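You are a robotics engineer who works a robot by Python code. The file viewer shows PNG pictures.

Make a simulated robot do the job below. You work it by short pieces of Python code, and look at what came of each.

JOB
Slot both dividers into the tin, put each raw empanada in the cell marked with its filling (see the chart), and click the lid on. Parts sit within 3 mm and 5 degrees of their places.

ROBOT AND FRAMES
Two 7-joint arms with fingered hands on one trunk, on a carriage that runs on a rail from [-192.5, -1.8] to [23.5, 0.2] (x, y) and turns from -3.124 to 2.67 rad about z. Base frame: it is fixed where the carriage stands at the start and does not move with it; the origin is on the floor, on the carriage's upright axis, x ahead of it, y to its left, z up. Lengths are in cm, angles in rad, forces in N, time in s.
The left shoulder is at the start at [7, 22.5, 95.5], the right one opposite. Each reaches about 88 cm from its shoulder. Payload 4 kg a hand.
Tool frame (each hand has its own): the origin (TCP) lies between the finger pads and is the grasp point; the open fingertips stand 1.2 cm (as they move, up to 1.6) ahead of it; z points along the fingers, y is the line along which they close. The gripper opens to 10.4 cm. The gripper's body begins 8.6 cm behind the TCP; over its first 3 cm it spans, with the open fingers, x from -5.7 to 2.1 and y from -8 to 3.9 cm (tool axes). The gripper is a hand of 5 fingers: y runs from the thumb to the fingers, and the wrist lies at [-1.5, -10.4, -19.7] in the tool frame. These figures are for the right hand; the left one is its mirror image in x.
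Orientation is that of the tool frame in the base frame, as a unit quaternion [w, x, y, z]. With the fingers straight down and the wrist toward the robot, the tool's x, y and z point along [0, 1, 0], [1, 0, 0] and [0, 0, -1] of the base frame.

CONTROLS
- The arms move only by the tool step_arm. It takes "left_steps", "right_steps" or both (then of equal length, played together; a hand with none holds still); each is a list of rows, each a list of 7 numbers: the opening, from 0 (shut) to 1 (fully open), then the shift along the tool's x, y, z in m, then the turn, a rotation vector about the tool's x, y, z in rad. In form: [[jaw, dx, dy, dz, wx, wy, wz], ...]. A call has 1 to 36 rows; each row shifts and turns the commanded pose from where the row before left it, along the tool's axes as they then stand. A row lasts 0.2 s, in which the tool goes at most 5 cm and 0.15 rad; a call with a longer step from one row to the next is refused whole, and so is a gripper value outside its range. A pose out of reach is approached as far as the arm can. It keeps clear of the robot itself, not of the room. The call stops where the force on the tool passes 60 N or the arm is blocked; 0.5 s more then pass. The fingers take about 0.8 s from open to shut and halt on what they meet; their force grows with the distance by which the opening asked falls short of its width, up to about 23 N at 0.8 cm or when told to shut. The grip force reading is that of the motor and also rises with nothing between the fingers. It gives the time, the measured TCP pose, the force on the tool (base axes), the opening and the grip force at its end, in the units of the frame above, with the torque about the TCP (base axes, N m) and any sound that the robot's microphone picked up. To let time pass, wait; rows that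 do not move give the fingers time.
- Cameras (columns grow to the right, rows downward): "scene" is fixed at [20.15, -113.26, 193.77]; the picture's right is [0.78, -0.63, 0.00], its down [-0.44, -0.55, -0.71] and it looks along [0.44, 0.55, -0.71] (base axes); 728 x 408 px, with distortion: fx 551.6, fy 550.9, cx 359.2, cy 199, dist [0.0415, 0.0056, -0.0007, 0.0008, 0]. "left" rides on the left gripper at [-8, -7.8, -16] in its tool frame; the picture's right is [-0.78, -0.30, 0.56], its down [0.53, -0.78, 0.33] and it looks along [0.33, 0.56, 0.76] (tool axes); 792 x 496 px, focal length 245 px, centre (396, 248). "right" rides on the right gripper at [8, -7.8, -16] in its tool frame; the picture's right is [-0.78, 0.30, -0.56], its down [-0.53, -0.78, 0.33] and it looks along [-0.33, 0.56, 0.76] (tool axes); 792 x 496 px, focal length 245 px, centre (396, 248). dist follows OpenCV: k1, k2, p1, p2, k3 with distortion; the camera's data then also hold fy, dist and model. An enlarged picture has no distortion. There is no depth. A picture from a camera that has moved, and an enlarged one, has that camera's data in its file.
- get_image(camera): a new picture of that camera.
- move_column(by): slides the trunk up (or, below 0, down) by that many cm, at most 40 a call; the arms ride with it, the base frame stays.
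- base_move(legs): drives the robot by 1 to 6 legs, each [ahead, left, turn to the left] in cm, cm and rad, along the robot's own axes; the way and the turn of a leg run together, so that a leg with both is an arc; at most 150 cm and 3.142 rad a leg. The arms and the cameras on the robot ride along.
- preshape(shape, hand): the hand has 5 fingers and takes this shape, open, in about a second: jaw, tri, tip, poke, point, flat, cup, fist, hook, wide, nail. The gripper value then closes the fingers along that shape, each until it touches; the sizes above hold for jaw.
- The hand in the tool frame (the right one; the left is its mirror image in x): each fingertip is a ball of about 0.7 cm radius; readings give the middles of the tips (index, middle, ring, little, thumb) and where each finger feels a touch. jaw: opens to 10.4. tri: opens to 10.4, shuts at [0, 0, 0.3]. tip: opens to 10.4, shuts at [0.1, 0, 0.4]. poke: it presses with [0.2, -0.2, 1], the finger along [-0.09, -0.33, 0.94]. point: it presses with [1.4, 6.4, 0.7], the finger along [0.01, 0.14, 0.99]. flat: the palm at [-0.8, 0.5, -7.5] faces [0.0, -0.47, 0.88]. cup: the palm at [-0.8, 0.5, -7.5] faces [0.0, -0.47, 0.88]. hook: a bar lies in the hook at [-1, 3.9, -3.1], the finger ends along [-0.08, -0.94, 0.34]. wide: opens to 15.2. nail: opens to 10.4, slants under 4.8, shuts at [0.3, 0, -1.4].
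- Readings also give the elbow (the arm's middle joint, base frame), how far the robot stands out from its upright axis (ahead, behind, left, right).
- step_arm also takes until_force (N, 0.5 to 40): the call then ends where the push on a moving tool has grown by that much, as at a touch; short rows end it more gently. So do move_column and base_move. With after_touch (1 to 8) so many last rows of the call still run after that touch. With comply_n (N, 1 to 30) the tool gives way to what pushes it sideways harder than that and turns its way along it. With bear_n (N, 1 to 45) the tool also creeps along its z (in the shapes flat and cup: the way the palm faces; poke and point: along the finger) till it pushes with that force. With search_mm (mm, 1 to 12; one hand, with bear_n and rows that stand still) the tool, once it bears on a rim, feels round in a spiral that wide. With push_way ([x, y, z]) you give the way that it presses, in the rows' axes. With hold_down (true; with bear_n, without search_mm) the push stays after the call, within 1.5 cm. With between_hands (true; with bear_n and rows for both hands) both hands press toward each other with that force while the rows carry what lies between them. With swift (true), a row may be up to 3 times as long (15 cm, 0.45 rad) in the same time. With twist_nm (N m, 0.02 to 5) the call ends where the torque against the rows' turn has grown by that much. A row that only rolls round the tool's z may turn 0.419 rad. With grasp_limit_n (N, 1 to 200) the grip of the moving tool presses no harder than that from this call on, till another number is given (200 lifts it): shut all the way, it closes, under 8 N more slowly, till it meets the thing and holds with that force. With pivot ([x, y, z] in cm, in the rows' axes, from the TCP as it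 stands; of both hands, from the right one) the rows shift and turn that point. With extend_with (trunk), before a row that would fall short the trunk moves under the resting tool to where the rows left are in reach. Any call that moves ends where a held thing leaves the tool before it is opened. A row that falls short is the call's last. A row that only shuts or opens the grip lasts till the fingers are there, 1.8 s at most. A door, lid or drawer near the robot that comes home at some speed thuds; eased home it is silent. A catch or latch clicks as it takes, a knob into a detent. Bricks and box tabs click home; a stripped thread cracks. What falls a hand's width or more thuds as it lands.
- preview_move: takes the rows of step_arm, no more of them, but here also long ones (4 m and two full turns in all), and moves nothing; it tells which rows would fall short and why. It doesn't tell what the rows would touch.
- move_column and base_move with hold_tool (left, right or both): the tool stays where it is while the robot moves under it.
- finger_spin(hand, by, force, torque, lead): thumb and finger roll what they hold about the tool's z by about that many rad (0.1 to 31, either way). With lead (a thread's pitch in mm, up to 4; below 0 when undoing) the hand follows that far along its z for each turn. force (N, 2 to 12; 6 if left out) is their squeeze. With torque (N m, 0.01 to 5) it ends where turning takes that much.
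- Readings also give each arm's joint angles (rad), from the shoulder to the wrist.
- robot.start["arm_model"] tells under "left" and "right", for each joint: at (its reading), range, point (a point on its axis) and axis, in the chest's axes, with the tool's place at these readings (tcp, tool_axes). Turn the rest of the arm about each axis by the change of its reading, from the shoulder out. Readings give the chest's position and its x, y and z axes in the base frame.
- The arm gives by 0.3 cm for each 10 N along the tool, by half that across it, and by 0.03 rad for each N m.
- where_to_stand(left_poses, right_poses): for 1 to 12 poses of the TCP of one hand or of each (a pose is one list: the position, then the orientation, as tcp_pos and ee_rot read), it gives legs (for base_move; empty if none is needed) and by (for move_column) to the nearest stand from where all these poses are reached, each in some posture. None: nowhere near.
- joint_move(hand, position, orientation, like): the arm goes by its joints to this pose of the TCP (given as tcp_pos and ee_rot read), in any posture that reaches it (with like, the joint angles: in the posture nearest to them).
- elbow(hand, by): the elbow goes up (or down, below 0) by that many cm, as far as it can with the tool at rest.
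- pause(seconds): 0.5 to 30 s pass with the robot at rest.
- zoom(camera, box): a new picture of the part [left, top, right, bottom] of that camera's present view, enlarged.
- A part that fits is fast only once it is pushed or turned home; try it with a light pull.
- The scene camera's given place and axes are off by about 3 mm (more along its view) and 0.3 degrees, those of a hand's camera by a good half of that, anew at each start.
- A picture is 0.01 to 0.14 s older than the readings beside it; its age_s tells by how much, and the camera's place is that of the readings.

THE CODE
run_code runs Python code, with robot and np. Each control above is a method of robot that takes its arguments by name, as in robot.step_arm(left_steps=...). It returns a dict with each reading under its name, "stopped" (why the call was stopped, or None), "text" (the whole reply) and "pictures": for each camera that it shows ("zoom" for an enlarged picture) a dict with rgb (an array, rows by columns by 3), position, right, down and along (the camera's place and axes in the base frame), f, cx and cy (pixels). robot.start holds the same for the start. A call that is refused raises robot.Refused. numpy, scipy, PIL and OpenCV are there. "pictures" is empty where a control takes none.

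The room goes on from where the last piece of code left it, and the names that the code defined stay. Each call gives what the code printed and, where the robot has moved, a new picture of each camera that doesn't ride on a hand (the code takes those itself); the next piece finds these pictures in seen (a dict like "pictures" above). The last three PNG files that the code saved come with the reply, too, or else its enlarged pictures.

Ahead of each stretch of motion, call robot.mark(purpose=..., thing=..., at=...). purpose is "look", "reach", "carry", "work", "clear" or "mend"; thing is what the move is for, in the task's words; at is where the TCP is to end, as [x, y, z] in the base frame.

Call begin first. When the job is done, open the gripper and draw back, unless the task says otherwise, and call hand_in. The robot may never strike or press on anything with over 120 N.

Request:
begin()

```text
The code runs in /workdir/runs/start0.
time_s: 0.0
left_tcp_pos: [62.47, 0.6, 117.21]
left_ee_rot: [0.0, 0.707, 0.707, 0.0]
left_force: [0.2, -0.6, -0.2]
left_ft_torque: [0.04, 0.02, 0.02]
left_gripper_width: 10.37
left_finger_force: 0.0
left_shape: jaw
left_fingertips: [[-0.65, 5.81, 0.31], [1.17, 5.92, 0.44], [2.8, 5.96, 0.01], [4.32, 5.7, -1.9], [-0.01, -5.89, 0.18]]
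left_joint angles: [2.068, -0.195, -0.522, 0.557, 0.52, -1.916, 0.466]
left_elbow: [35.31, 14.82, 112.63]
right_tcp_pos: [39.66, -46.3, 110.02]
right_ee_rot: [0.001, 0.707, 0.707, 0.0]
right_force: [-0.4, 0.0, 0.2]
right_ft_torque: [0.0, 0.04, 0.02]
right_gripper_width: 10.35
right_finger_force: 0.2
right_shape: jaw
right_fingertips: [[0.62, 5.82, 0.27], [-1.11, 5.87, 0.43], [-2.79, 5.92, -0.02], [-4.31, 5.7, -1.89], [-0.02, -5.95, 0.21]]
right_joint angles: [0.244, 1.95, 0.506, 1.637, 1.923, -1.621, 0.244]
right_elbow: [5.27, -53.69, 109.14]
trunk travel left (down, up): [-45.0, 49.0]
robot x, y, heading: [-0.1, -0.16, 0.002]
stands out: [70.1, 214.6, 29.0, 60.7]
chest position: [-0.0, -0.07, 95.54]
chest axes: [[1.0, 0.0, 0.0], [0.0, 1.0, 0.0], [0.0, 0.0, 1.0]]
at 0 s; pictures: scene
```

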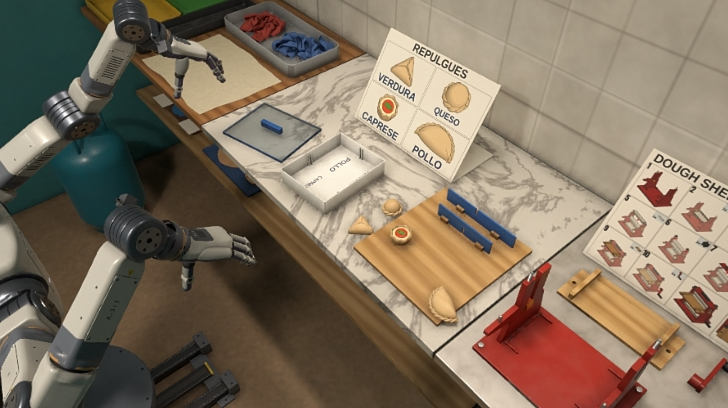

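```python
from PIL import Image
import json
print(robot.start.keys())
for k,v in robot.start.items():
    if k not in('pictures','text'): print(k,v)
def sv(p,name):
    Image.fromarray(p['rgb'].astype(np.uint8)).save(name)
def info(p): return {k:v for k,v in p.items() if k!='rgb'}
print(info(robot.start['pictures']['scene']))
z1=robot.zoom(camera='scene',box=[270,120,400,220])['pictures']['zoom']; sv(z1,'z1.png'); print(info(z1), z1['rgb'].shape)
z2=robot.zoom(camera='scene',box=[335,170,545,335])['pictures']['zoom']; sv(z2,'z2.png')
z3=robot.zoom(camera='scene',box=[345,20,515,190])['pictures']['zoom']; sv(z3,'z3.png')
```

```text
dict_keys(['stopped', 'text', 'time_s', 'left_tcp_pos', 'left_ee_rot', 'left_force', 'left_ft_torque', 'left_gripper_width', 'left_finger_force', 'left_shape', 'left_fingertips', 'left_joint angles', 'left_elbow', 'right_tcp_pos', 'right_ee_rot', 'right_force', 'right_ft_torque', 'right_gripper_width', 'right_finger_force', 'right_shape', 'right_fingertips', 'right_joint angles', 'right_elbow', 'trunk travel left (down, up)', 'robot x, y, heading', 'stands out', 'chest position', 'chest axes', 'pictures', 'arm_model'])
stopped None
time_s 0.0
left_tcp_pos [62.47, 0.6, 117.21]
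left_ee_rot [0.0, 0.707, 0.707, 0.0]
left_force [0.2, -0.6, -0.2]
left_ft_torque [0.04, 0.02, 0.02]
left_gripper_width 10.37
left_finger_force 0.0
left_shape jaw
left_fingertips [[-0.65, 5.81, 0.31], [1.17, 5.92, 0.44], [2.8, 5.96, 0.01], [4.32, 5.7, -1.9], [-0.01, -5.89, 0.18]]
left_joint angles [2.068, -0.195, -0.522, 0.557, 0.52, -1.916, 0.466]
left_elbow [35.31, 14.82, 112.63]
right_tcp_pos [39.66, -46.3, 110.02]
right_ee_rot [0.001, 0.707, 0.707, 0.0]
right_force [-0.4, 0.0, 0.2]
right_ft_torque [0.0, 0.04, 0.02]
right_gripper_width 10.35
right_finger_force 0.2
right_shape jaw
right_fingertips [[0.62, 5.82, 0.27], [-1.11, 5.87, 0.43], [-2.79, 5.92, -0.02], [-4.31, 5.7, -1.89], [-0.02, -5.95, 0.21]]
right_joint angles [0.244, 1.95, 0.506, 1.637, 1.923, -1.621, 0.244]
right_elbow [5.27, -53.69, 109.14]
trunk travel left (down, up) [-45.0, 49.0]
robot x, y, heading [-0.1, -0.16, 0.002]
stands out [70.1, 214.6, 29.0, 60.7]
chest position [-0.0, -0.07, 95.54]
chest axes [[1.0, 0.0, 0.0], [0.0, 1.0, 0.0], [0.0, 0.0, 1.0]]
arm_model {'left': {'at': [2.06822, -0.19513, -0.52168, 0.55693, 0.52028, -1.91602, 0.46635], 'range': [[-1.15192, 2.96706], [-0.40143, 2.56563], [-2.56563, 2.56563], [0.03491, 2.51327], [-2.86234, 2.86234], [-2.00713, 2.00713], [-3.00197, 3.00197]], 'point': [[7.0, 15.5, 0.0], [7.0, 22.5, 0.0], [15.79, 20.52, 4.78], [35.31, 14.93, 17.35], [41.86, 11.22, 24.57], [52.05, 2.01, 41.45], [55.36, 2.01, 37.06]], 'axis': [[0.0, -1.0, 0.0], [-0.4772, 0.0, 0.8788], [-0.8621, 0.194, -0.4682], [0.0901, -0.8505, -0.5182], [-0.4682, 0.4231, -0.7758], [-0.3589, -0.8933, -0.2707], [-0.6014, -0.0004, 0.7989]], 'slides': [False, False, False, False, False, False, False], 'tcp': [62.49, 0.52, 21.72], 'tool_axes': [[-0.0004, 1.0, 0.0003], [1.0, 0.0004, -0.0005], [-0.0005,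 0.0003, -1.0]]}, 'right': {'at': [0.24487, 1.94936, 0.50702, 1.63782, 1.92388, -1.62211, 0.24417], 'range': [[-1.15192, 2.96706], [-0.40143, 2.56563], [-2.56563, 2.56563], [0.03491, 2.51327], [-2.86234, 2.86234], [-2.00713, 2.00713], [-3.00197, 3.00197]], 'point': [[7.0, -15.5, 0.0], [7.0, -22.5, 0.0], [6.08, -31.98, 3.66], [5.43, -53.73, 13.49], [12.96, -53.09, 20.68], [29.13, -47.84, 34.27], [32.44, -47.84, 29.87]], 'axis': [[0.0, -1.0, 0.0], [-0.9702, 0.0, -0.2424], [-0.0896, -0.9292, 0.3586], [-0.668, 0.3231, 0.6704], [0.7431, 0.2413, 0.6241], [0.1935, -0.9704, 0.1448], [0.6016, 0.0008, -0.7988]], 'slides': [False, False, False, False, False, False, False], 'tcp': [39.57, -46.33, 14.54], 'tool_axes': [[-0.0004, 1.0, 0.0007], [1.0, 0.0004, -0.0002], [-0.0002, 0.0007, -1.0]]}}
{'position': array([  20.15, -113.26,  193.77]), 'right': array([ 0.7778, -0.6285,  0.    ]), 'down': array([-0.4444, -0.55  , -0.7071]), 'along': array([ 0.4444,  0.55  , -0.7071]), 'f': 551.6, 'cx': 359.2, 'cy': 199.0, 'fy': 550.9, 'dist': array([ 0.0415,  0.0056, -0.0007,  0.0008,  0.    ]), 'model': 'radial', 'age_s': 0.064}
{'position': array([  20.15, -113.26,  193.77]), 'right': array([ 0.7778, -0.6285,  0.    ]), 'down': array([-0.4444, -0.55  , -0.7071]), 'along': array([ 0.4444,  0.55  , -0.7071]), 'f': 2252.7, 'cx': 462.6, 'cy': 322.6, 'age_s': 0.064} (409, 728, 3)
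at 0 s; pictures: z1.png, z2.png, z3.png
```

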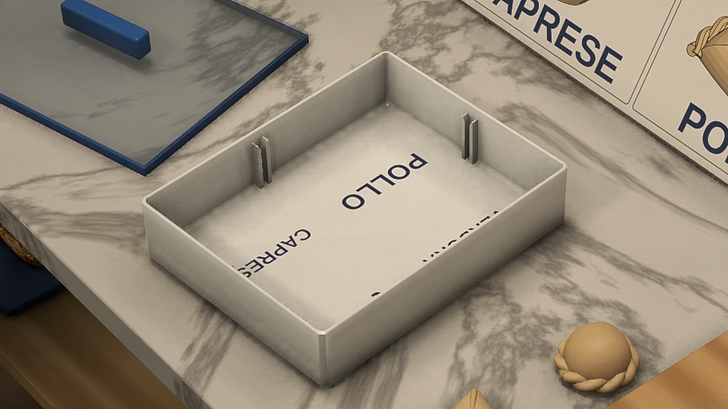

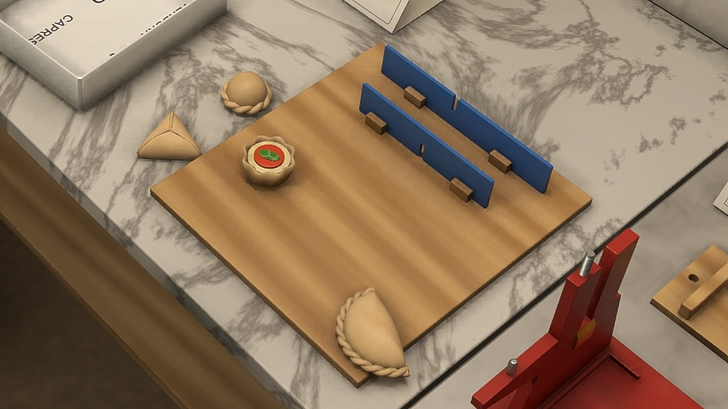

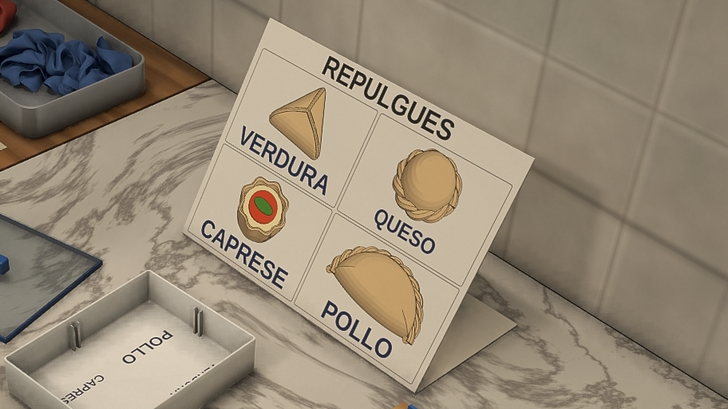

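```python
L0=robot.get_image(camera='left')['pictures']['left']; sv(L0,'l0.png'); print(info(L0))
R0=robot.get_image(camera='right')['pictures']['right']; sv(R0,'r0.png'); print(info(R0))
S0=robot.get_image(camera='scene')['pictures']['scene']
z4=robot.zoom(camera='scene',box=[210,90,335,175])['pictures']['zoom']; sv(z4,'z4.png')
```

```text
{'position': array([ 54.83,  -7.5 , 133.17]), 'right': array([-0.2963, -0.7761, -0.5566]), 'down': array([-0.777 ,  0.5348, -0.3321]), 'along': array([ 0.5555,  0.3341, -0.7614]), 'f': 244.7, 'cx': 396.0, 'cy': 248.0, 'age_s': 0.037}
{'position': array([ 31.69, -38.29, 126.09]), 'right': array([ 0.2955, -0.7764,  0.5566]), 'down': array([-0.7772, -0.5341, -0.3326]), 'along': array([ 0.5555, -0.3343, -0.7613]), 'f': 244.7, 'cx': 396.0, 'cy': 248.0, 'age_s': 0.025}
at 0 s; pictures: l0.png, r0.png, z4.png
```

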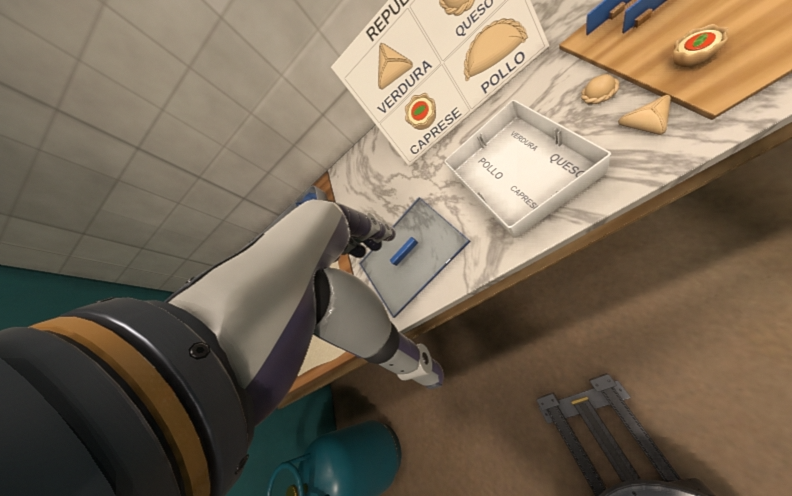

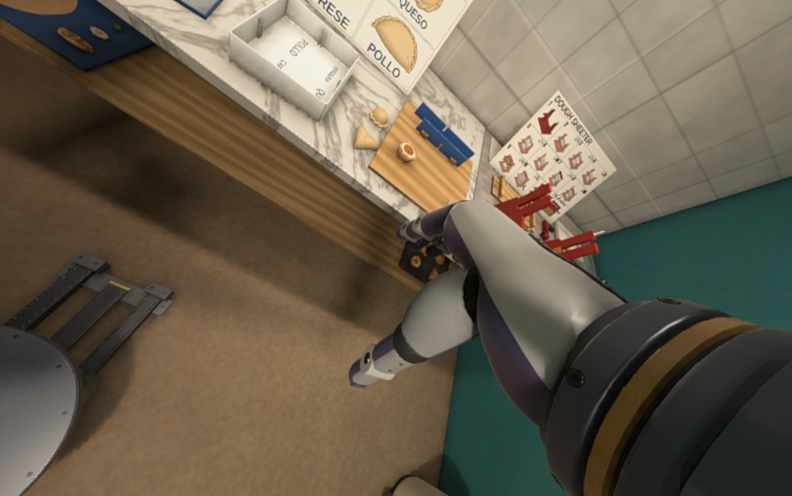

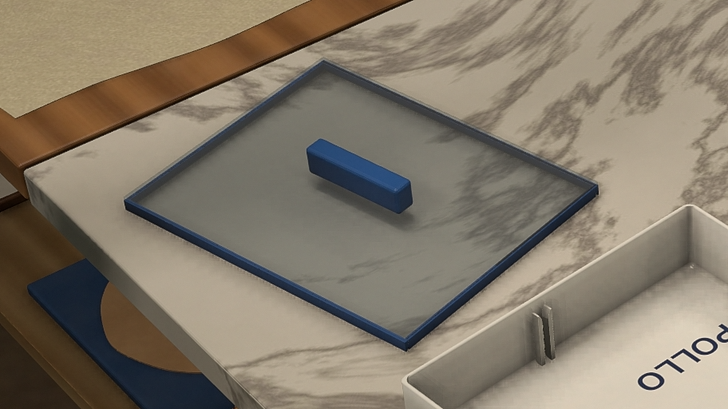

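```python
lz1=robot.zoom(camera='left',box=[435,90,625,245])['pictures']['zoom']; sv(lz1,'lz1.png'); print(info(lz1),lz1['rgb'].shape)
rz1=robot.zoom(camera='right',box=[215,0,375,125])['pictures']['zoom']; sv(rz1,'rz1.png'); print(info(rz1))
rz2=robot.zoom(camera='right',box=[345,90,495,200])['pictures']['zoom']; sv(rz2,'rz2.png'); print(info(rz2))
```

```text
{'position': array([ 54.83,  -7.5 , 133.17]), 'right': array([-0.2963, -0.7761, -0.5566]), 'down': array([-0.777 ,  0.5348, -0.3321]), 'along': array([ 0.5555,  0.3341, -0.7614]), 'f': 783.0, 'cx': -32.8, 'cy': 505.6, 'age_s': 0.037} (496, 792, 3)
{'position': array([ 31.69, -38.29, 126.09]), 'right': array([ 0.2955, -0.7764,  0.5566]), 'down': array([-0.7772, -0.5341, -0.3326]), 'along': array([ 0.5555, -0.3343, -0.7613]), 'f': 971.0, 'cx': 796.8, 'cy': 984.1, 'age_s': 0.025}
{'position': array([ 31.69, -38.29, 126.09]), 'right': array([ 0.2955, -0.7764,  0.5566]), 'down': array([-0.7772, -0.5341, -0.3326]), 'along': array([ 0.5555, -0.3343, -0.7613]), 'f': 1103.4, 'cx': 287.8, 'cy': 712.4, 'age_s': 0.025}
at 0 s; pictures: lz1.png, rz1.png, rz2.png
```

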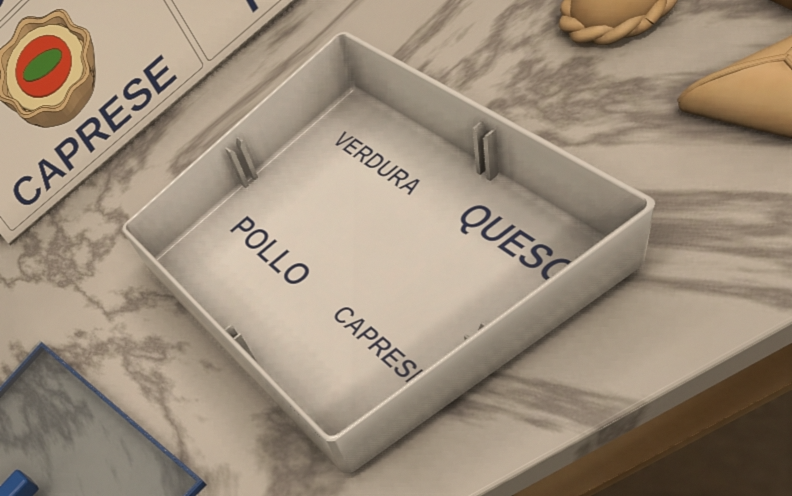

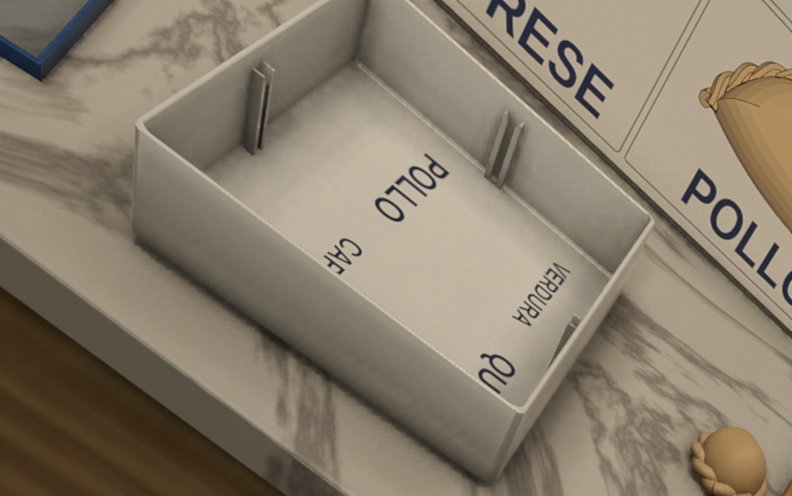

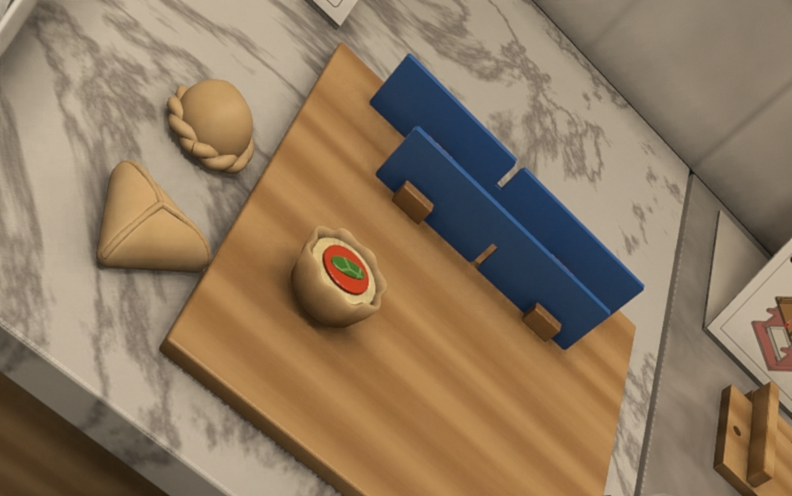

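```python
import cv2
from scipy.spatial.transform import Rotation as Rot
from scipy.optimize import least_squares
np.set_printoptions(precision=2,suppress=True)
def ray(p,uv):
    u,v=uv
    if 'dist' in p:
        K=np.array([[p['f'],0,p['cx']],[0,p['fy'],p['cy']],[0,0,1]])
        x,y=cv2.undistortPoints(np.array([[[u,v]]],float),K,p['dist'])[0,0]
    else:
        x=(u-p['cx'])/p['f']; y=(v-p['cy'])/p['f']
    d=p['along']+x*p['right']+y*p['down']
    return np.array(p['position'],float),d/np.linalg.norm(d)
def proj(p,P):
    d=np.asarray(P,float)-p['position']
    z=d@p['along']; x=d@p['right']/z; y=d@p['down']/z
    if 'dist' in p:
        k1,k2,p1,p2,k3=p['dist']; r2=x*x+y*y
        f=1+k1*r2+k2*r2*r2
        x,y=x*f+2*p1*x*y+p2*(r2+2*x*x), y*f+p1*(r2+2*y*y)+2*p2*x*y
        return np.stack([p['cx']+p['f']*x,p['cy']+p['fy']*y],-1)
    return np.stack([p['cx']+p['f']*x,p['cy']+p['f']*y],-1)
def tri(*obs):
    A=np.zeros((3,3));b=np.zeros(3)
    rs=[ray(p,uv) for p,uv in obs]
    for o,d in rs:
        M=np.eye(3)-np.outer(d,d);A+=M;b+=M@o
    X=np.linalg.solve(A,b)
    return X,np.array([np.linalg.norm(np.cross(X-o,d)) for o,d in rs])
def onz(p,uv,z):
    o,d=ray(p,uv); return o+d*(z-o[2])/d[2]
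print('A',tri((z1,(144,201)),(lz1,(333,440)),(rz1,(138,124))))
print('B',tri((z1,(387,52)),(lz1,(125,228))))
print('C',tri((z1,(566,166)),(lz1,(343,34)),(rz1,(653,221))))
print('D',tri((z1,(324,333)),(lz1,(652,202)),(rz1,(521,411))))
print('Dbot',tri((z1,(326,386)),(lz1,(641,268)),(rz1,(493,484))))
print('Abot',tri((z1,(150,257)),(lz1,(349,472)),(rz1,(136,240))))
print('long top +y',tri((z2,(387,44)),(rz2,(410,54))))
print('long top -y',tri((z2,(552,166)),(rz2,(643,287))))
print('short top +y',tri((z2,(365,83)),(rz2,(417,127))))
print('short top -y',tri((z2,(493,181)),(rz2,(610,312))))
print('short bot +y',tri((z2,(360,110)),(rz2,(376,175))))
print('short bot -y',tri((z2,(486,208)),(rz2,(565,349))))
print('board corner',tri((z2,(151,189)),(rz2,(165,342))),tri((z2,(381,42)),(rz2,(342,43))))
print('caprese',tri((z2,(269,155)),(rz2,(347,267))))
print('tri apex',tri((z2,(171,128)),(rz2,(163,204))))
```

```text
A (array([ 75.22, -10.57,  90.97]), array([0.04, 0.09, 0.08]))
B (array([97.91, -8.15, 91.06]), array([0.08, 0.08]))
C (array([ 99.95, -25.97,  90.81]), array([0.2 , 0.05, 0.18]))
D (array([ 77.35, -28.37,  90.76]), array([0.09, 0.11, 0.13]))
Dbot (array([ 77.27, -28.33,  85.71]), array([0.15, 0.18, 0.25]))
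Abot (array([ 75.27, -10.59,  85.7 ]), array([0.19, 0.25, 0.18]))
long top +y (array([106.02, -45.32,  90.89]), array([0.24, 0.24]))
long top -y (array([106.4 , -67.86,  90.63]), array([0.24, 0.24]))
short top +y (array([100.13, -47.88,  90.75]), array([0.16, 0.16]))
short top -y (array([100.34, -65.45,  90.72]), array([0.17, 0.17]))
short bot +y (array([ 99.94, -47.89,  86.72]), array([0.17, 0.17]))
short bot -y (array([100.24, -65.51,  86.65]), array([0.18, 0.18]))
board corner (array([ 75.79, -42.07,  86.23]), array([0.16, 0.16])) (array([109.36, -41.78,  86.59]), array([0.2, 0.2]))
caprese (array([ 86.37, -48.12,  89.33]), array([0.13, 0.13]))
tri apex (array([ 81.57, -38.22,  88.24]), array([0.17, 0.17]))
at 0 s; pictures: none, as the robot has not moved
```

```python
z5=robot.zoom(camera='scene',box=[420,184,541,252])['pictures']['zoom']; sv(z5,'z5.png'); print(info(z5))
rz3=robot.zoom(camera='right',box=[385,92,517,175])['pictures']['zoom']; sv(rz3,'rz3.png'); print(info(rz3))
lz2=robot.zoom(camera='left',box=[560,0,740,140])['pictures']['zoom']; sv(lz2,'lz2.png'); print(info(lz2))
```

```text
{'position': array([  20.15, -113.26,  193.77]), 'right': array([ 0.78, -0.63,  0.  ]), 'down': array([-0.44, -0.55, -0.71]), 'along': array([ 0.44,  0.55, -0.71]), 'f': 3314.2, 'cx': -361.9, 'cy': 90.1, 'age_s': 0.064}
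{'position': array([ 31.69, -38.29, 126.09]), 'right': array([ 0.3 , -0.78,  0.56]), 'down': array([-0.78, -0.53, -0.33]), 'along': array([ 0.56, -0.33, -0.76]), 'f': 1462.3, 'cx': 67.3, 'cy': 932.2, 'age_s': 0.025}
{'position': array([ 54.83,  -7.5 , 133.17]), 'right': array([-0.3 , -0.78, -0.56]), 'down': array([-0.78,  0.53, -0.33]), 'along': array([ 0.56,  0.33, -0.76]), 'f': 866.9, 'cx': -503.9, 'cy': 878.6, 'age_s': 0.037}
at 0 s; pictures: z5.png, rz3.png, lz2.png
```

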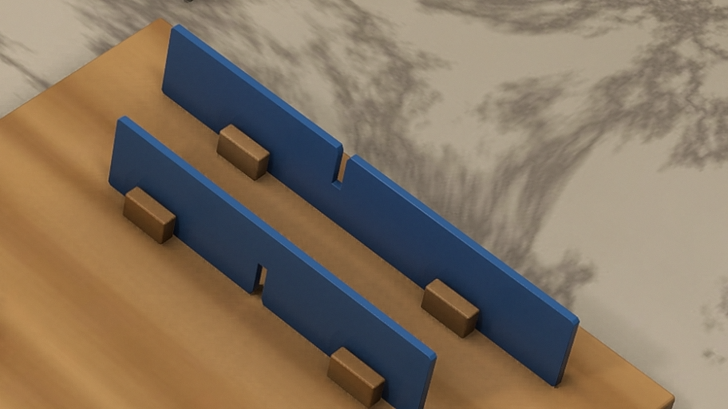

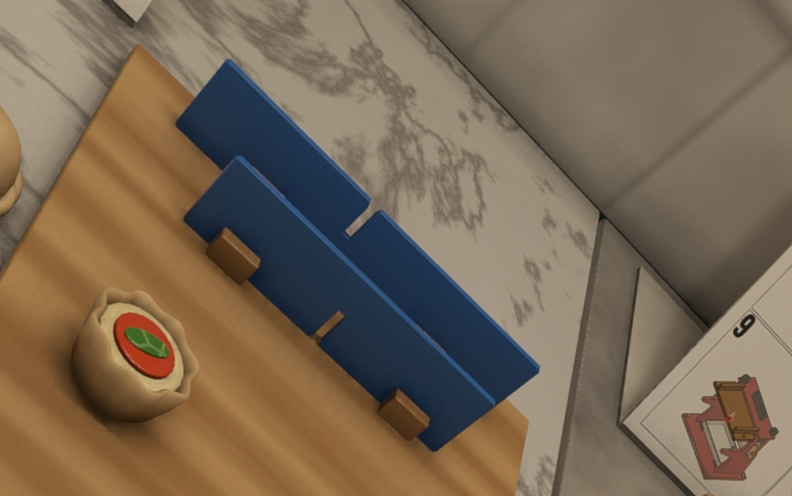

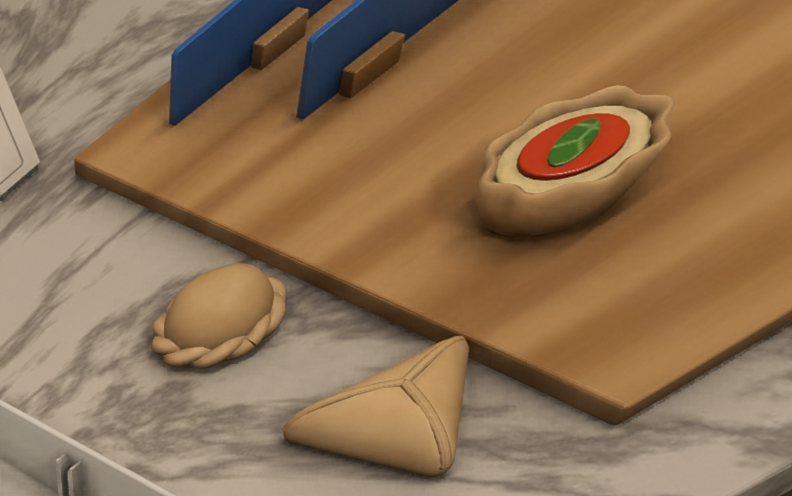

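```python
def onplane(p,uv,P0,n):
    o,d=ray(p,uv); n=np.asarray(n,float); return o+d*((np.asarray(P0)-o)@n)/(d@n)
print('long +y top',tri((z5,(177,25)),(rz3,(230,60)),(lz2,(174,51))))
print('long +y bot',tri((z5,(163,91)),(rz3,(176,124)),(lz2,(173,125))))
print('long -y top',tri((z5,(577,320)),(rz3,(539,368))))
print('long notch a',tri((z5,(341,146)),(rz3,(370,202))))
print('long notch b',tri((z5,(354,156)),(rz3,(380,211))))
print('long notch bottom',tri((z5,(338,184)),(rz3,(347,234))))
print('short +y top',tri((z5,(122,117)),(rz3,(239,156)),(lz2,(308,37))))
print('short +y bot',tri((z5,(109,182)),(rz3,(184,217)),(lz2,(300,118))))
print('short -y top',tri((z5,(434,355)),(rz3,(495,402))))
print('short notch top',tri((z5,(262,265)),(rz3,(341,314))))
print('short notch bot',tri((z5,(257,296)),(rz3,(316,340))))
# guides
print('guide AB', tri((z1,(260,141)),(rz1,(262,66)),(lz1,(233,328))))
print('guide BC', tri((z1,(471,117)),(rz1,(513,119)),(lz1,(236,143))))
print('guide CD', tri((rz1,(573,320)),(lz1,(486,127))))
print('floor B', tri((z1,(387,104)),(rz1,(358,65))))
print('floor C', tri((lz1,(354,88)),(rz1,(611,275))))
z6=robot.zoom(camera='scene',box=[275,128,396,216])['pictures']['zoom']; sv(z6,'z6.png'); print(info(z6))
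lz3=robot.zoom(camera='left',box=[450,95,582,178])['pictures']['zoom']; sv(lz3,'lz3.png'); print(info(lz3))
lz4=robot.zoom(camera='left',box=[345,190,485,325])['pictures']['zoom']; sv(lz4,'lz4.png'); print(info(lz4))
```

```text
long +y top (array([106.15, -45.32,  90.77]), array([0.17, 0.23, 0.07]))
long +y bot (array([105.95, -45.27,  86.7 ]), array([0.15, 0.21, 0.07]))
long -y top (array([106.39, -67.9 ,  90.65]), array([0.2, 0.2]))
long notch a (array([106.19, -55.07,  90.71]), array([0.22, 0.22]))
long notch b (array([106.23, -55.79,  90.69]), array([0.19, 0.19]))
long notch bottom (array([106.06, -55.4 ,  88.73]), array([0.18, 0.18]))
short +y top (array([100.28, -47.81,  90.72]), array([0.13, 0.23, 0.15]))
short +y bot (array([100.04, -47.77,  86.73]), array([0.1 , 0.18, 0.1 ]))
short -y top (array([100.33, -65.49,  90.74]), array([0.17, 0.17]))
short notch top (array([100.01, -56.62,  88.72]), array([0.2, 0.2]))
short notch bot (array([ 99.97, -56.7 ,  86.83]), array([0.2, 0.2]))
guide AB (array([85.4 , -9.88, 90.43]), array([0.08, 0.19, 0.23]))
guide BC (array([ 98.6 , -17.1 ,  90.16]), array([0.2 , 0.2 , 0.09]))
guide CD (array([ 87.38, -26.9 ,  90.04]), array([0.14, 0.14]))
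floor B (array([97.61, -8.48, 86.45]), array([0.13, 0.13]))
floor C (array([ 99.18, -25.46,  86.7 ]), array([0.16, 0.16]))
{'position': array([  20.15, -113.26,  193.77]), 'right': array([ 0.78, -0.63,  0.  ]), 'down': array([-0.44, -0.55, -0.71]), 'along': array([ 0.44,  0.55, -0.71]), 'f': 2559.3, 'cx': 473.8, 'cy': 329.5, 'age_s': 0.064}
{'position': array([ 54.83,  -7.5 , 133.17]), 'right': array([-0.3 , -0.78, -0.56]), 'down': array([-0.78,  0.53, -0.33]), 'along': array([ 0.56,  0.33, -0.76]), 'f': 1462.3, 'cx': -321.1, 'cy': 914.3, 'age_s': 0.037}
{'position': array([ 54.83,  -7.5 , 133.17]), 'right': array([-0.3 , -0.78, -0.56]), 'down': array([-0.78,  0.53, -0.33]), 'along': array([ 0.56,  0.33, -0.76]), 'f': 899.0, 'cx': 326.2, 'cy': 213.1, 'age_s': 0.037}
at 0 s; pictures: z6.png, lz3.png, lz4.png
```

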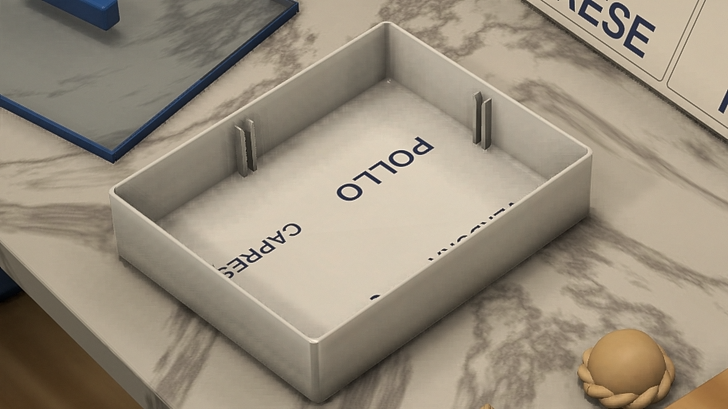

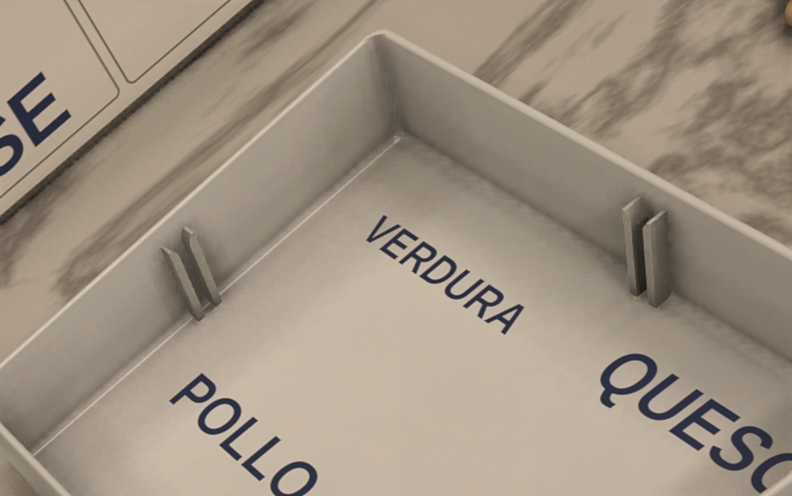

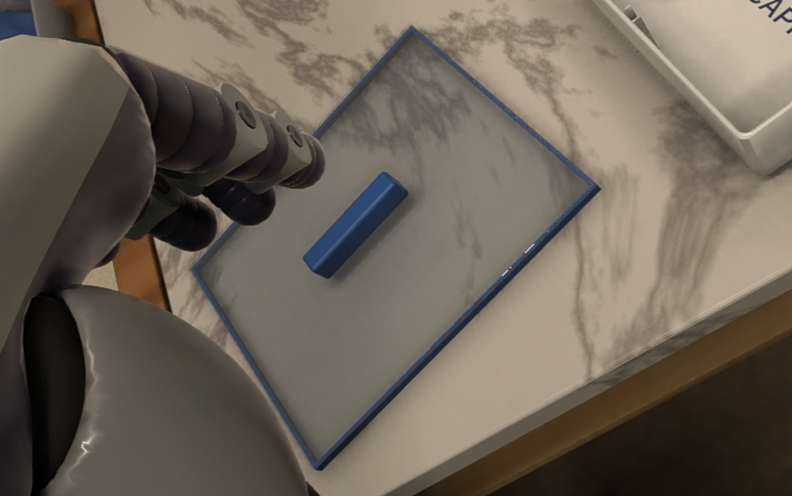

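```python
print('lid far+y',tri((z4,(324,60)),(lz4,(192,269))))
print('lid far-y',tri((z4,(598,185)),(lz4,(412,27))))
print('lid near-y',tri((z4,(405,341)),(lz4,(597,186))))
print('lid near+y',tri((z4,(125,200)),(lz4,(317,467))))
print('handle',tri((z4,(322,139)),(lz4,(304,259))),tri((z4,(411,181)),(lz4,(385,172))))
z7=robot.zoom(camera='scene',box=[330,188,451,256])['pictures']['zoom']; sv(z7,'z7.png'); print(info(z7))
z8=robot.zoom(camera='scene',box=[385,270,506,338])['pictures']['zoom']; sv(z8,'z8.png'); print(info(z8))
z9=robot.zoom(camera='scene',box=[212,96,333,164])['pictures']['zoom']; sv(z9,'z9.png'); print(info(z9))
```

```text
lid far+y (array([90.88, 24.09, 87.48]), array([0.01, 0.01]))
lid far-y (array([97.81,  1.83, 86.68]), array([0.06, 0.06]))
lid near-y (array([79.53, -3.25, 86.73]), array([0.04, 0.04]))
lid near+y (array([72.87, 19.03, 87.45]), array([0.2, 0.2]))
handle (array([84.9 , 14.37, 89.23]), array([0.01, 0.01])) (array([86.99,  7.06, 89.17]), array([0.02, 0.02]))
{'position': array([  20.15, -113.26,  193.77]), 'right': array([ 0.78, -0.63,  0.  ]), 'down': array([-0.44, -0.55, -0.71]), 'along': array([ 0.44,  0.55, -0.71]), 'f': 3310.2, 'cx': 176.5, 'cy': 66.0, 'age_s': 0.064}
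{'position': array([  20.15, -113.26,  193.77]), 'right': array([ 0.78, -0.63,  0.  ]), 'down': array([-0.44, -0.55, -0.71]), 'along': array([ 0.44,  0.55, -0.71]), 'f': 3314.2, 'cx': -152.4, 'cy': -426.0, 'age_s': 0.064}
{'position': array([  20.15, -113.26,  193.77]), 'right': array([ 0.78, -0.63,  0.  ]), 'down': array([-0.44, -0.55, -0.71]), 'along': array([ 0.44,  0.55, -0.71]), 'f': 3314.2, 'cx': 883.6, 'cy': 618.4, 'age_s': 0.064}
at 0 s; pictures: z7.png, z8.png, z9.png
```

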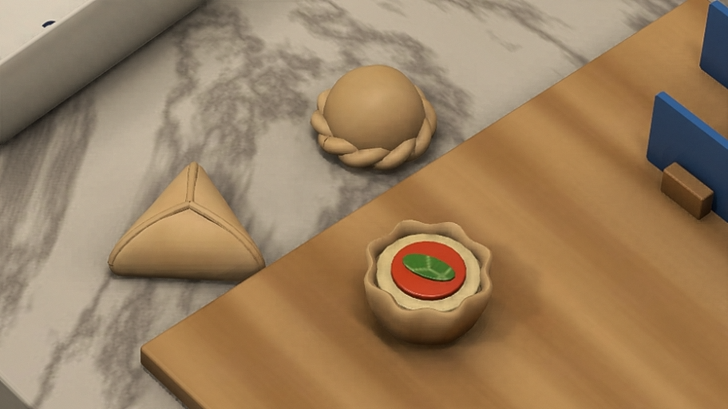

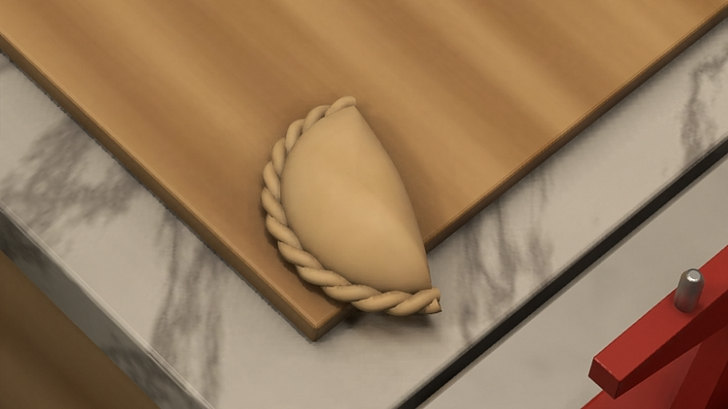

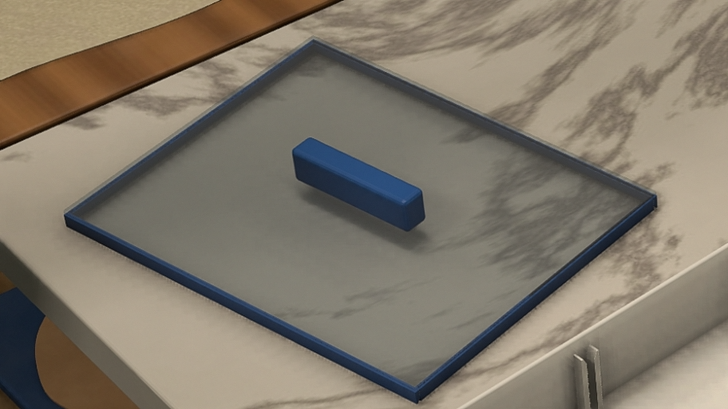

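```python
from PIL import ImageDraw
def ortho(p,x0,x1,y0,y1,z,s=40,grid=1):
    # picture: up=+x, left=+y
    xs=np.arange(x1,x0,-1/s); ys=np.arange(y1,y0,-1/s)
    X,Y=np.meshgrid(xs,ys,indexing='ij')
    P=np.stack([X,Y,np.full_like(X,z)],-1)
    uv=proj(p,P).astype(np.float32)
    im=cv2.remap(p['rgb'].astype(np.uint8),uv[...,0],uv[...,1],cv2.INTER_CUBIC)
    im=Image.fromarray(im); d=ImageDraw.Draw(im,'RGBA')
    if grid:
        for x in np.arange(np.ceil(x0),x1,grid):
            r=(x1-x)*s; d.line([(0,r),(im.width,r)],fill=(0,255,255,70)); d.text((2,r-10),f'{x:g}',fill=(255,0,0,255))
        for y in np.arange(np.ceil(y0),y1,grid):
            c=(y1-y)*s; d.line([(c,0),(c,im.height)],fill=(0,255,255,70)); d.text((c+2,2),f'{y:g}',fill=(255,0,0,255))
    return im
def hcat(ims):
    W=sum(i.width for i in ims)+5*(len(ims)-1);H=max(i.height for i in ims)
    o=Image.new('RGB',(W,H));x=0
    for i in ims:o.paste(i,(x,0));x+=i.width+5
    return o
ortho(z8,73,88,-78,-61,87.0,s=45).save('o1.png')
hcat([ortho(p,76,94,-53,-32,86.4,s=26) for p in (z7,lz2,rz2)]).save('o2.png')
ortho(lz1,73,102,-31,-6,86.0,s=28).save('o3.png')
```

```text
at 0 s; pictures: o1.png, o2.png, o3.png
```

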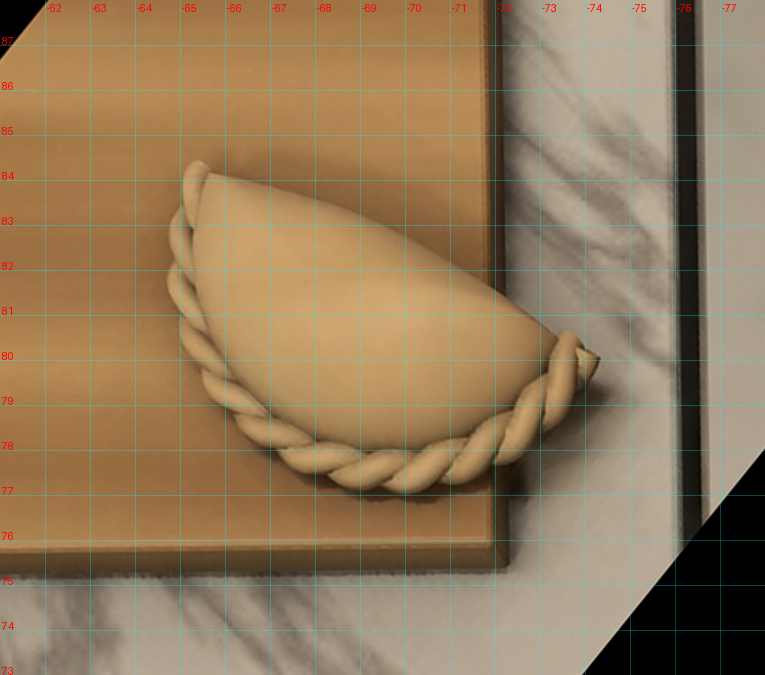

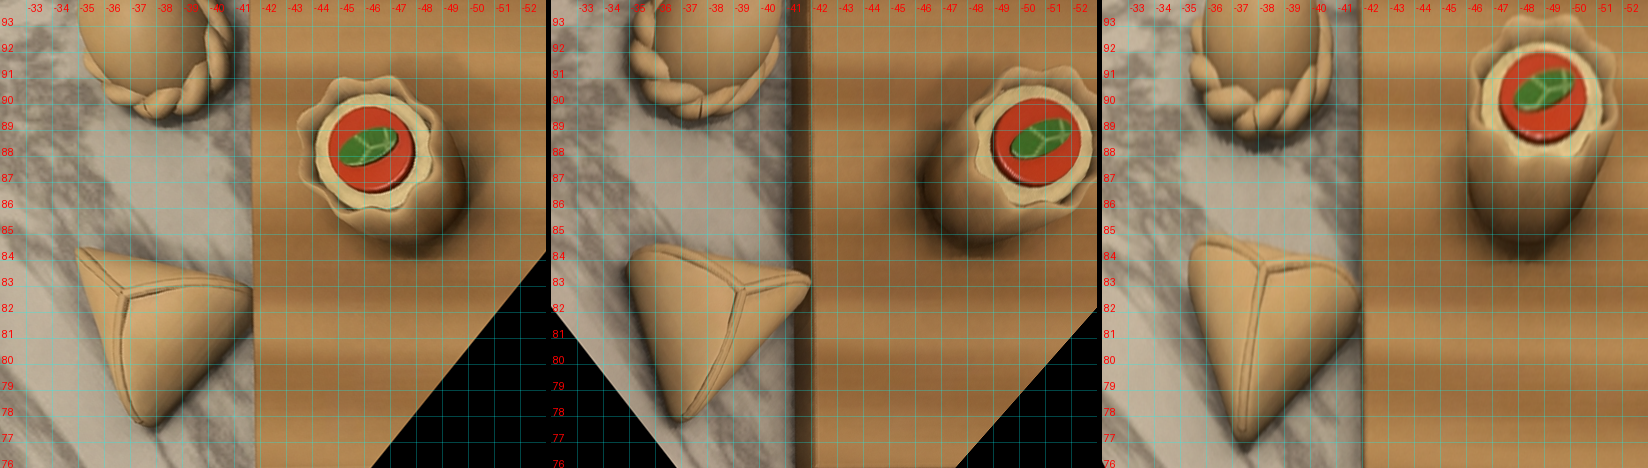

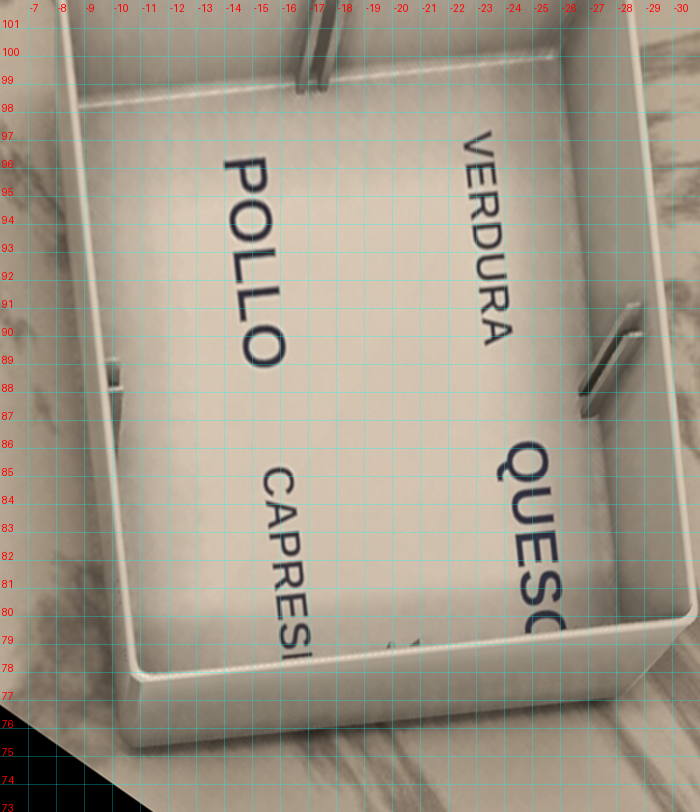

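```python
AM=robot.start['arm_model']
def fk(hand,q,allp=False):
    m=AM[hand]; R=np.eye(3); t=np.zeros(3); pts=[]
    for i in range(7):
        a=np.array(m['axis'][i]); a=a/np.linalg.norm(a); p=np.array(m['point'][i])
        pts.append(R@p+t)
        Ri=Rot.from_rotvec(a*(q[i]-m['at'][i])).as_matrix()
        t=R@(p-Ri@p)+t; R=R@Ri
    P=R@np.array(m['tcp'])+t; Rt=R@np.array(m['tool_axes']).T
    return (P,Rt,pts) if allp else (P,Rt)
def Rz(a): return Rot.from_rotvec([0,0,a]).as_matrix()
RD=np.array([[0,1,0],[1,0,0],[0,0,-1.]])
def ori(yaw,ty=0,tx=0):
    return Rz(np.radians(yaw))@RD@Rot.from_rotvec([0,np.radians(ty),0]).as_matrix()@Rot.from_rotvec([np.radians(tx),0,0]).as_matrix()
def quat(R):
    x,y,z,w=Rot.from_matrix(R).as_quat(); return [w,x,y,z]
def q2R(q): return Rot.from_quat([q[1],q[2],q[3],q[0]]).as_matrix()
def ik(hand,P,R,base,q0):
    bx,by,h,cz=base; Rb=Rz(h); Pc=Rb.T@(np.array(P)-[bx,by,cz]); Rc=Rb.T@R
    rg=np.array(AM[hand]['range'])
    def f(q):
        p,r=fk(hand,q); return np.r_[p-Pc,30*Rot.from_matrix(r@Rc.T).as_rotvec(),0.05*(q-q0)]
    s=least_squares(f,np.clip(q0,rg[:,0]+.06,rg[:,1]-.06),bounds=(rg[:,0]+.05,rg[:,1]-.05))
    p,r,pts=fk(hand,s.x,True)
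    return s.x,np.linalg.norm(s.fun[:6]),Rb@pts[3]+[bx,by,cz]
print('letters',tri((z1,(427,160)),(lz1,(243,216))), tri((lz1,(340,132)),(rz1,(571,270))))
W=np.array([-1.5,-10.4,-19.7])
for ty in (0,-15,-25,-35):
    R=ori(0,ty); w=np.array([106.2,-52.5,89.5])+R@W
    for h in (0,0.2,0.4,0.6):
        sh=np.array([23.3,0.2,0])+Rz(h)@[7,-22.5,0]
        print(ty,h,w,np.linalg.norm((w-sh)[:2]))
z10=robot.zoom(camera='scene',box=[440,230,728,408])['pictures']['zoom']; sv(z10,'z10.png')
rz4=robot.zoom(camera='right',box=[470,150,630,280])['pictures']['zoom']; sv(rz4,'rz4.png')
r=robot.where_to_stand(right_poses=[[106.2,-52.5,89.5]+quat(ori(0,-20))]); print(r['text'])
r=robot.where_to_stand(right_poses=[[106.2,-52.5,89.5]+quat(ori(0,0))]); print(r['text'])
```

```text
letters (array([ 96.11, -15.17,  86.47]), array([0.03, 0.03])) (array([ 97.71, -23.37,  85.78]), array([0.01, 0.01]))
0 0 [ 95.8 -54.  109.2] 72.76771262036482
0 0.2 [ 95.8 -54.  109.2] 69.7608890183085
0 0.4 [ 95.8 -54.  109.2] 67.77026356061975
0 0.6 [ 95.8 -54.  109.2] 66.9681672547698
-15 0 [ 95.8  -48.85 108.92] 70.67645048796032
-15 0.2 [ 95.8  -48.85 108.92] 67.43633461038667
-15 0.4 [ 95.8  -48.85 108.92] 65.16486386176469
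-15 0.6 [ 95.8  -48.85 108.92] 64.05910790962541
-25 0 [ 95.8  -45.53 107.99] 69.49865660047396
-25 0.2 [ 95.8  -45.53 107.99] 66.1087237205922
-25 0.4 [ 95.8  -45.53 107.99] 63.65141016867413
-25 0.6 [ 95.8  -45.53 107.99] 62.339323528393045
-35 0 [ 95.8  -42.43 106.5 ] 68.52326321865144
-35 0.2 [ 95.8  -42.43 106.5 ] 64.9947518454052
-35 0.4 [ 95.8  -42.43 106.5 ] 62.361222695592595
-35 0.6 [ 95.8  -42.43 106.5 ] 60.84917218071083
legs: None
by: None
legs: None
by: None
at 0 s; pictures: scene, z10.png, rz4.png
```

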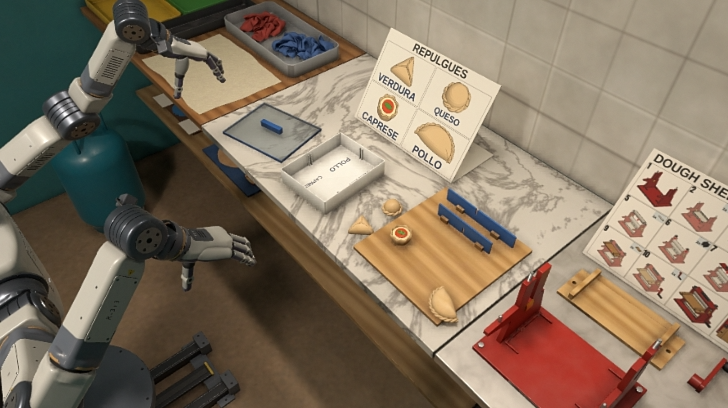

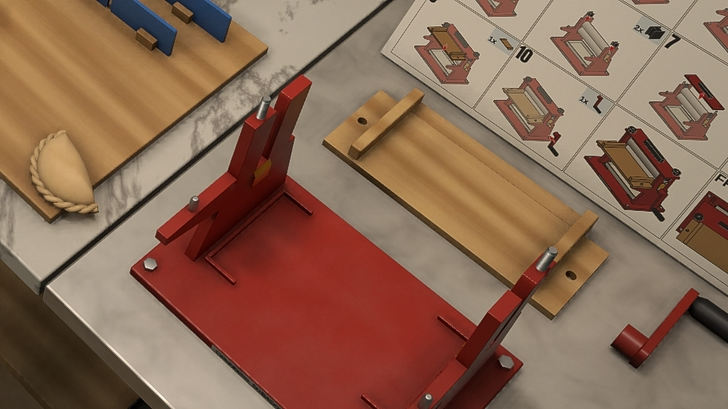

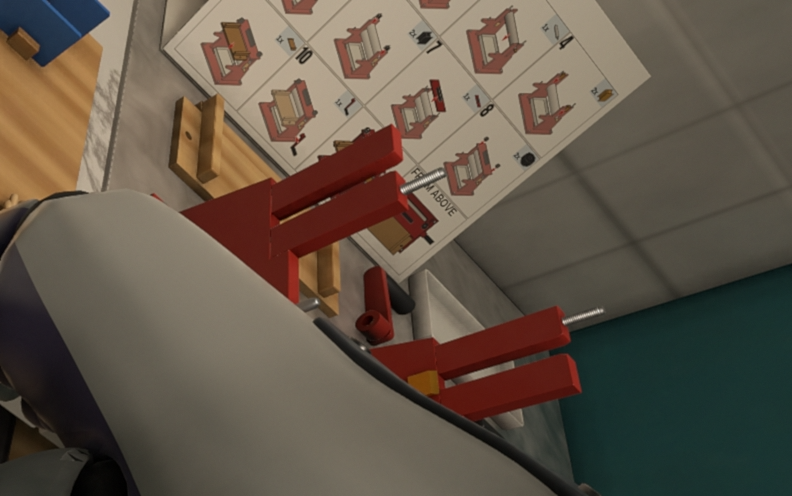

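```python
print('red',tri((z10,(266,98)),(rz4,(443,174))),tri((z10,(300,77)),(rz4,(393,128))))
for (y,ty,tx) in [(-52.5,-25,0),(-52.5,-30,0),(-52.5,-35,0),(-52.5,-45,0),(-52.5,0,15),(-52.5,0,-15),(-52.5,-20,10),(-52.5,-20,-10),(-50,-25,0)]:
    R=ori(0,ty,tx); r=robot.where_to_stand(right_poses=[[106.2,y,89.5]+quat(R)]); print(y,ty,tx,np.array([106.2,y,89.5])+R@W,r['text'].replace('\n',' '))
for p in ([100.2,-58.5,89.5],):
  for ty in (0,-10,-20,-30):
    r=robot.where_to_stand(right_poses=[p+quat(ori(0,ty))]); print(p,ty,r['text'].replace('\n',' '))
```

```text
red (array([ 87.37, -83.12, 107.52]), array([0.29, 0.29])) (array([ 93.6 , -82.61, 104.99]), array([0.23, 0.23]))
-52.5 -25 0 [ 95.8  -45.53 107.99] legs: [[23.57, 0.22, 0.0], [0.0, 0.0, 0.524]] by: 10.0
-52.5 -30 0 [ 95.8  -43.95 107.31] legs: [[23.57, 0.22, 0.0], [0.0, 0.0, 0.524]] by: 10.0
-52.5 -35 0 [ 95.8  -42.43 106.5 ] legs: [[23.57, 0.22, 0.0], [0.0, 0.0, 0.524]] by: 10.0
-52.5 -45 0 [ 95.8  -39.63 104.49] legs: [[23.57, 0.22, 0.0], [0.0, 0.0, 0.524]] by: 10.0
-52.5 0 15 [101.25 -54.   111.22] legs: None by: None
-52.5 0 -15 [ 91.06 -54.   105.84] legs: None by: None
-52.5 -20 10 [ 99.38 -46.66 109.94] legs: None by: None
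-52.5 -20 -10 [ 92.54 -47.89 106.55] legs: [[23.57, 0.22, 0.0], [0.0, 0.0, 0.524]] by: 10.0
-50 -25 0 [ 95.8  -43.03 107.99] legs: [[23.57, 0.22, 0.0], [0.0, 0.0, 0.524]] by: 10.0
[100.2, -58.5, 89.5] 0 legs: None by: None
[100.2, -58.5, 89.5] -10 legs: None by: None
[100.2, -58.5, 89.5] -20 legs: [[23.57, 0.22, 0.0], [0.0, 0.0, 0.524]] by: 10.0
[100.2, -58.5, 89.5] -30 legs: [[23.57, 0.22, 0.0], [0.0, 0.0, 0.524]] by: 10.0
at 0 s; pictures: scene
```

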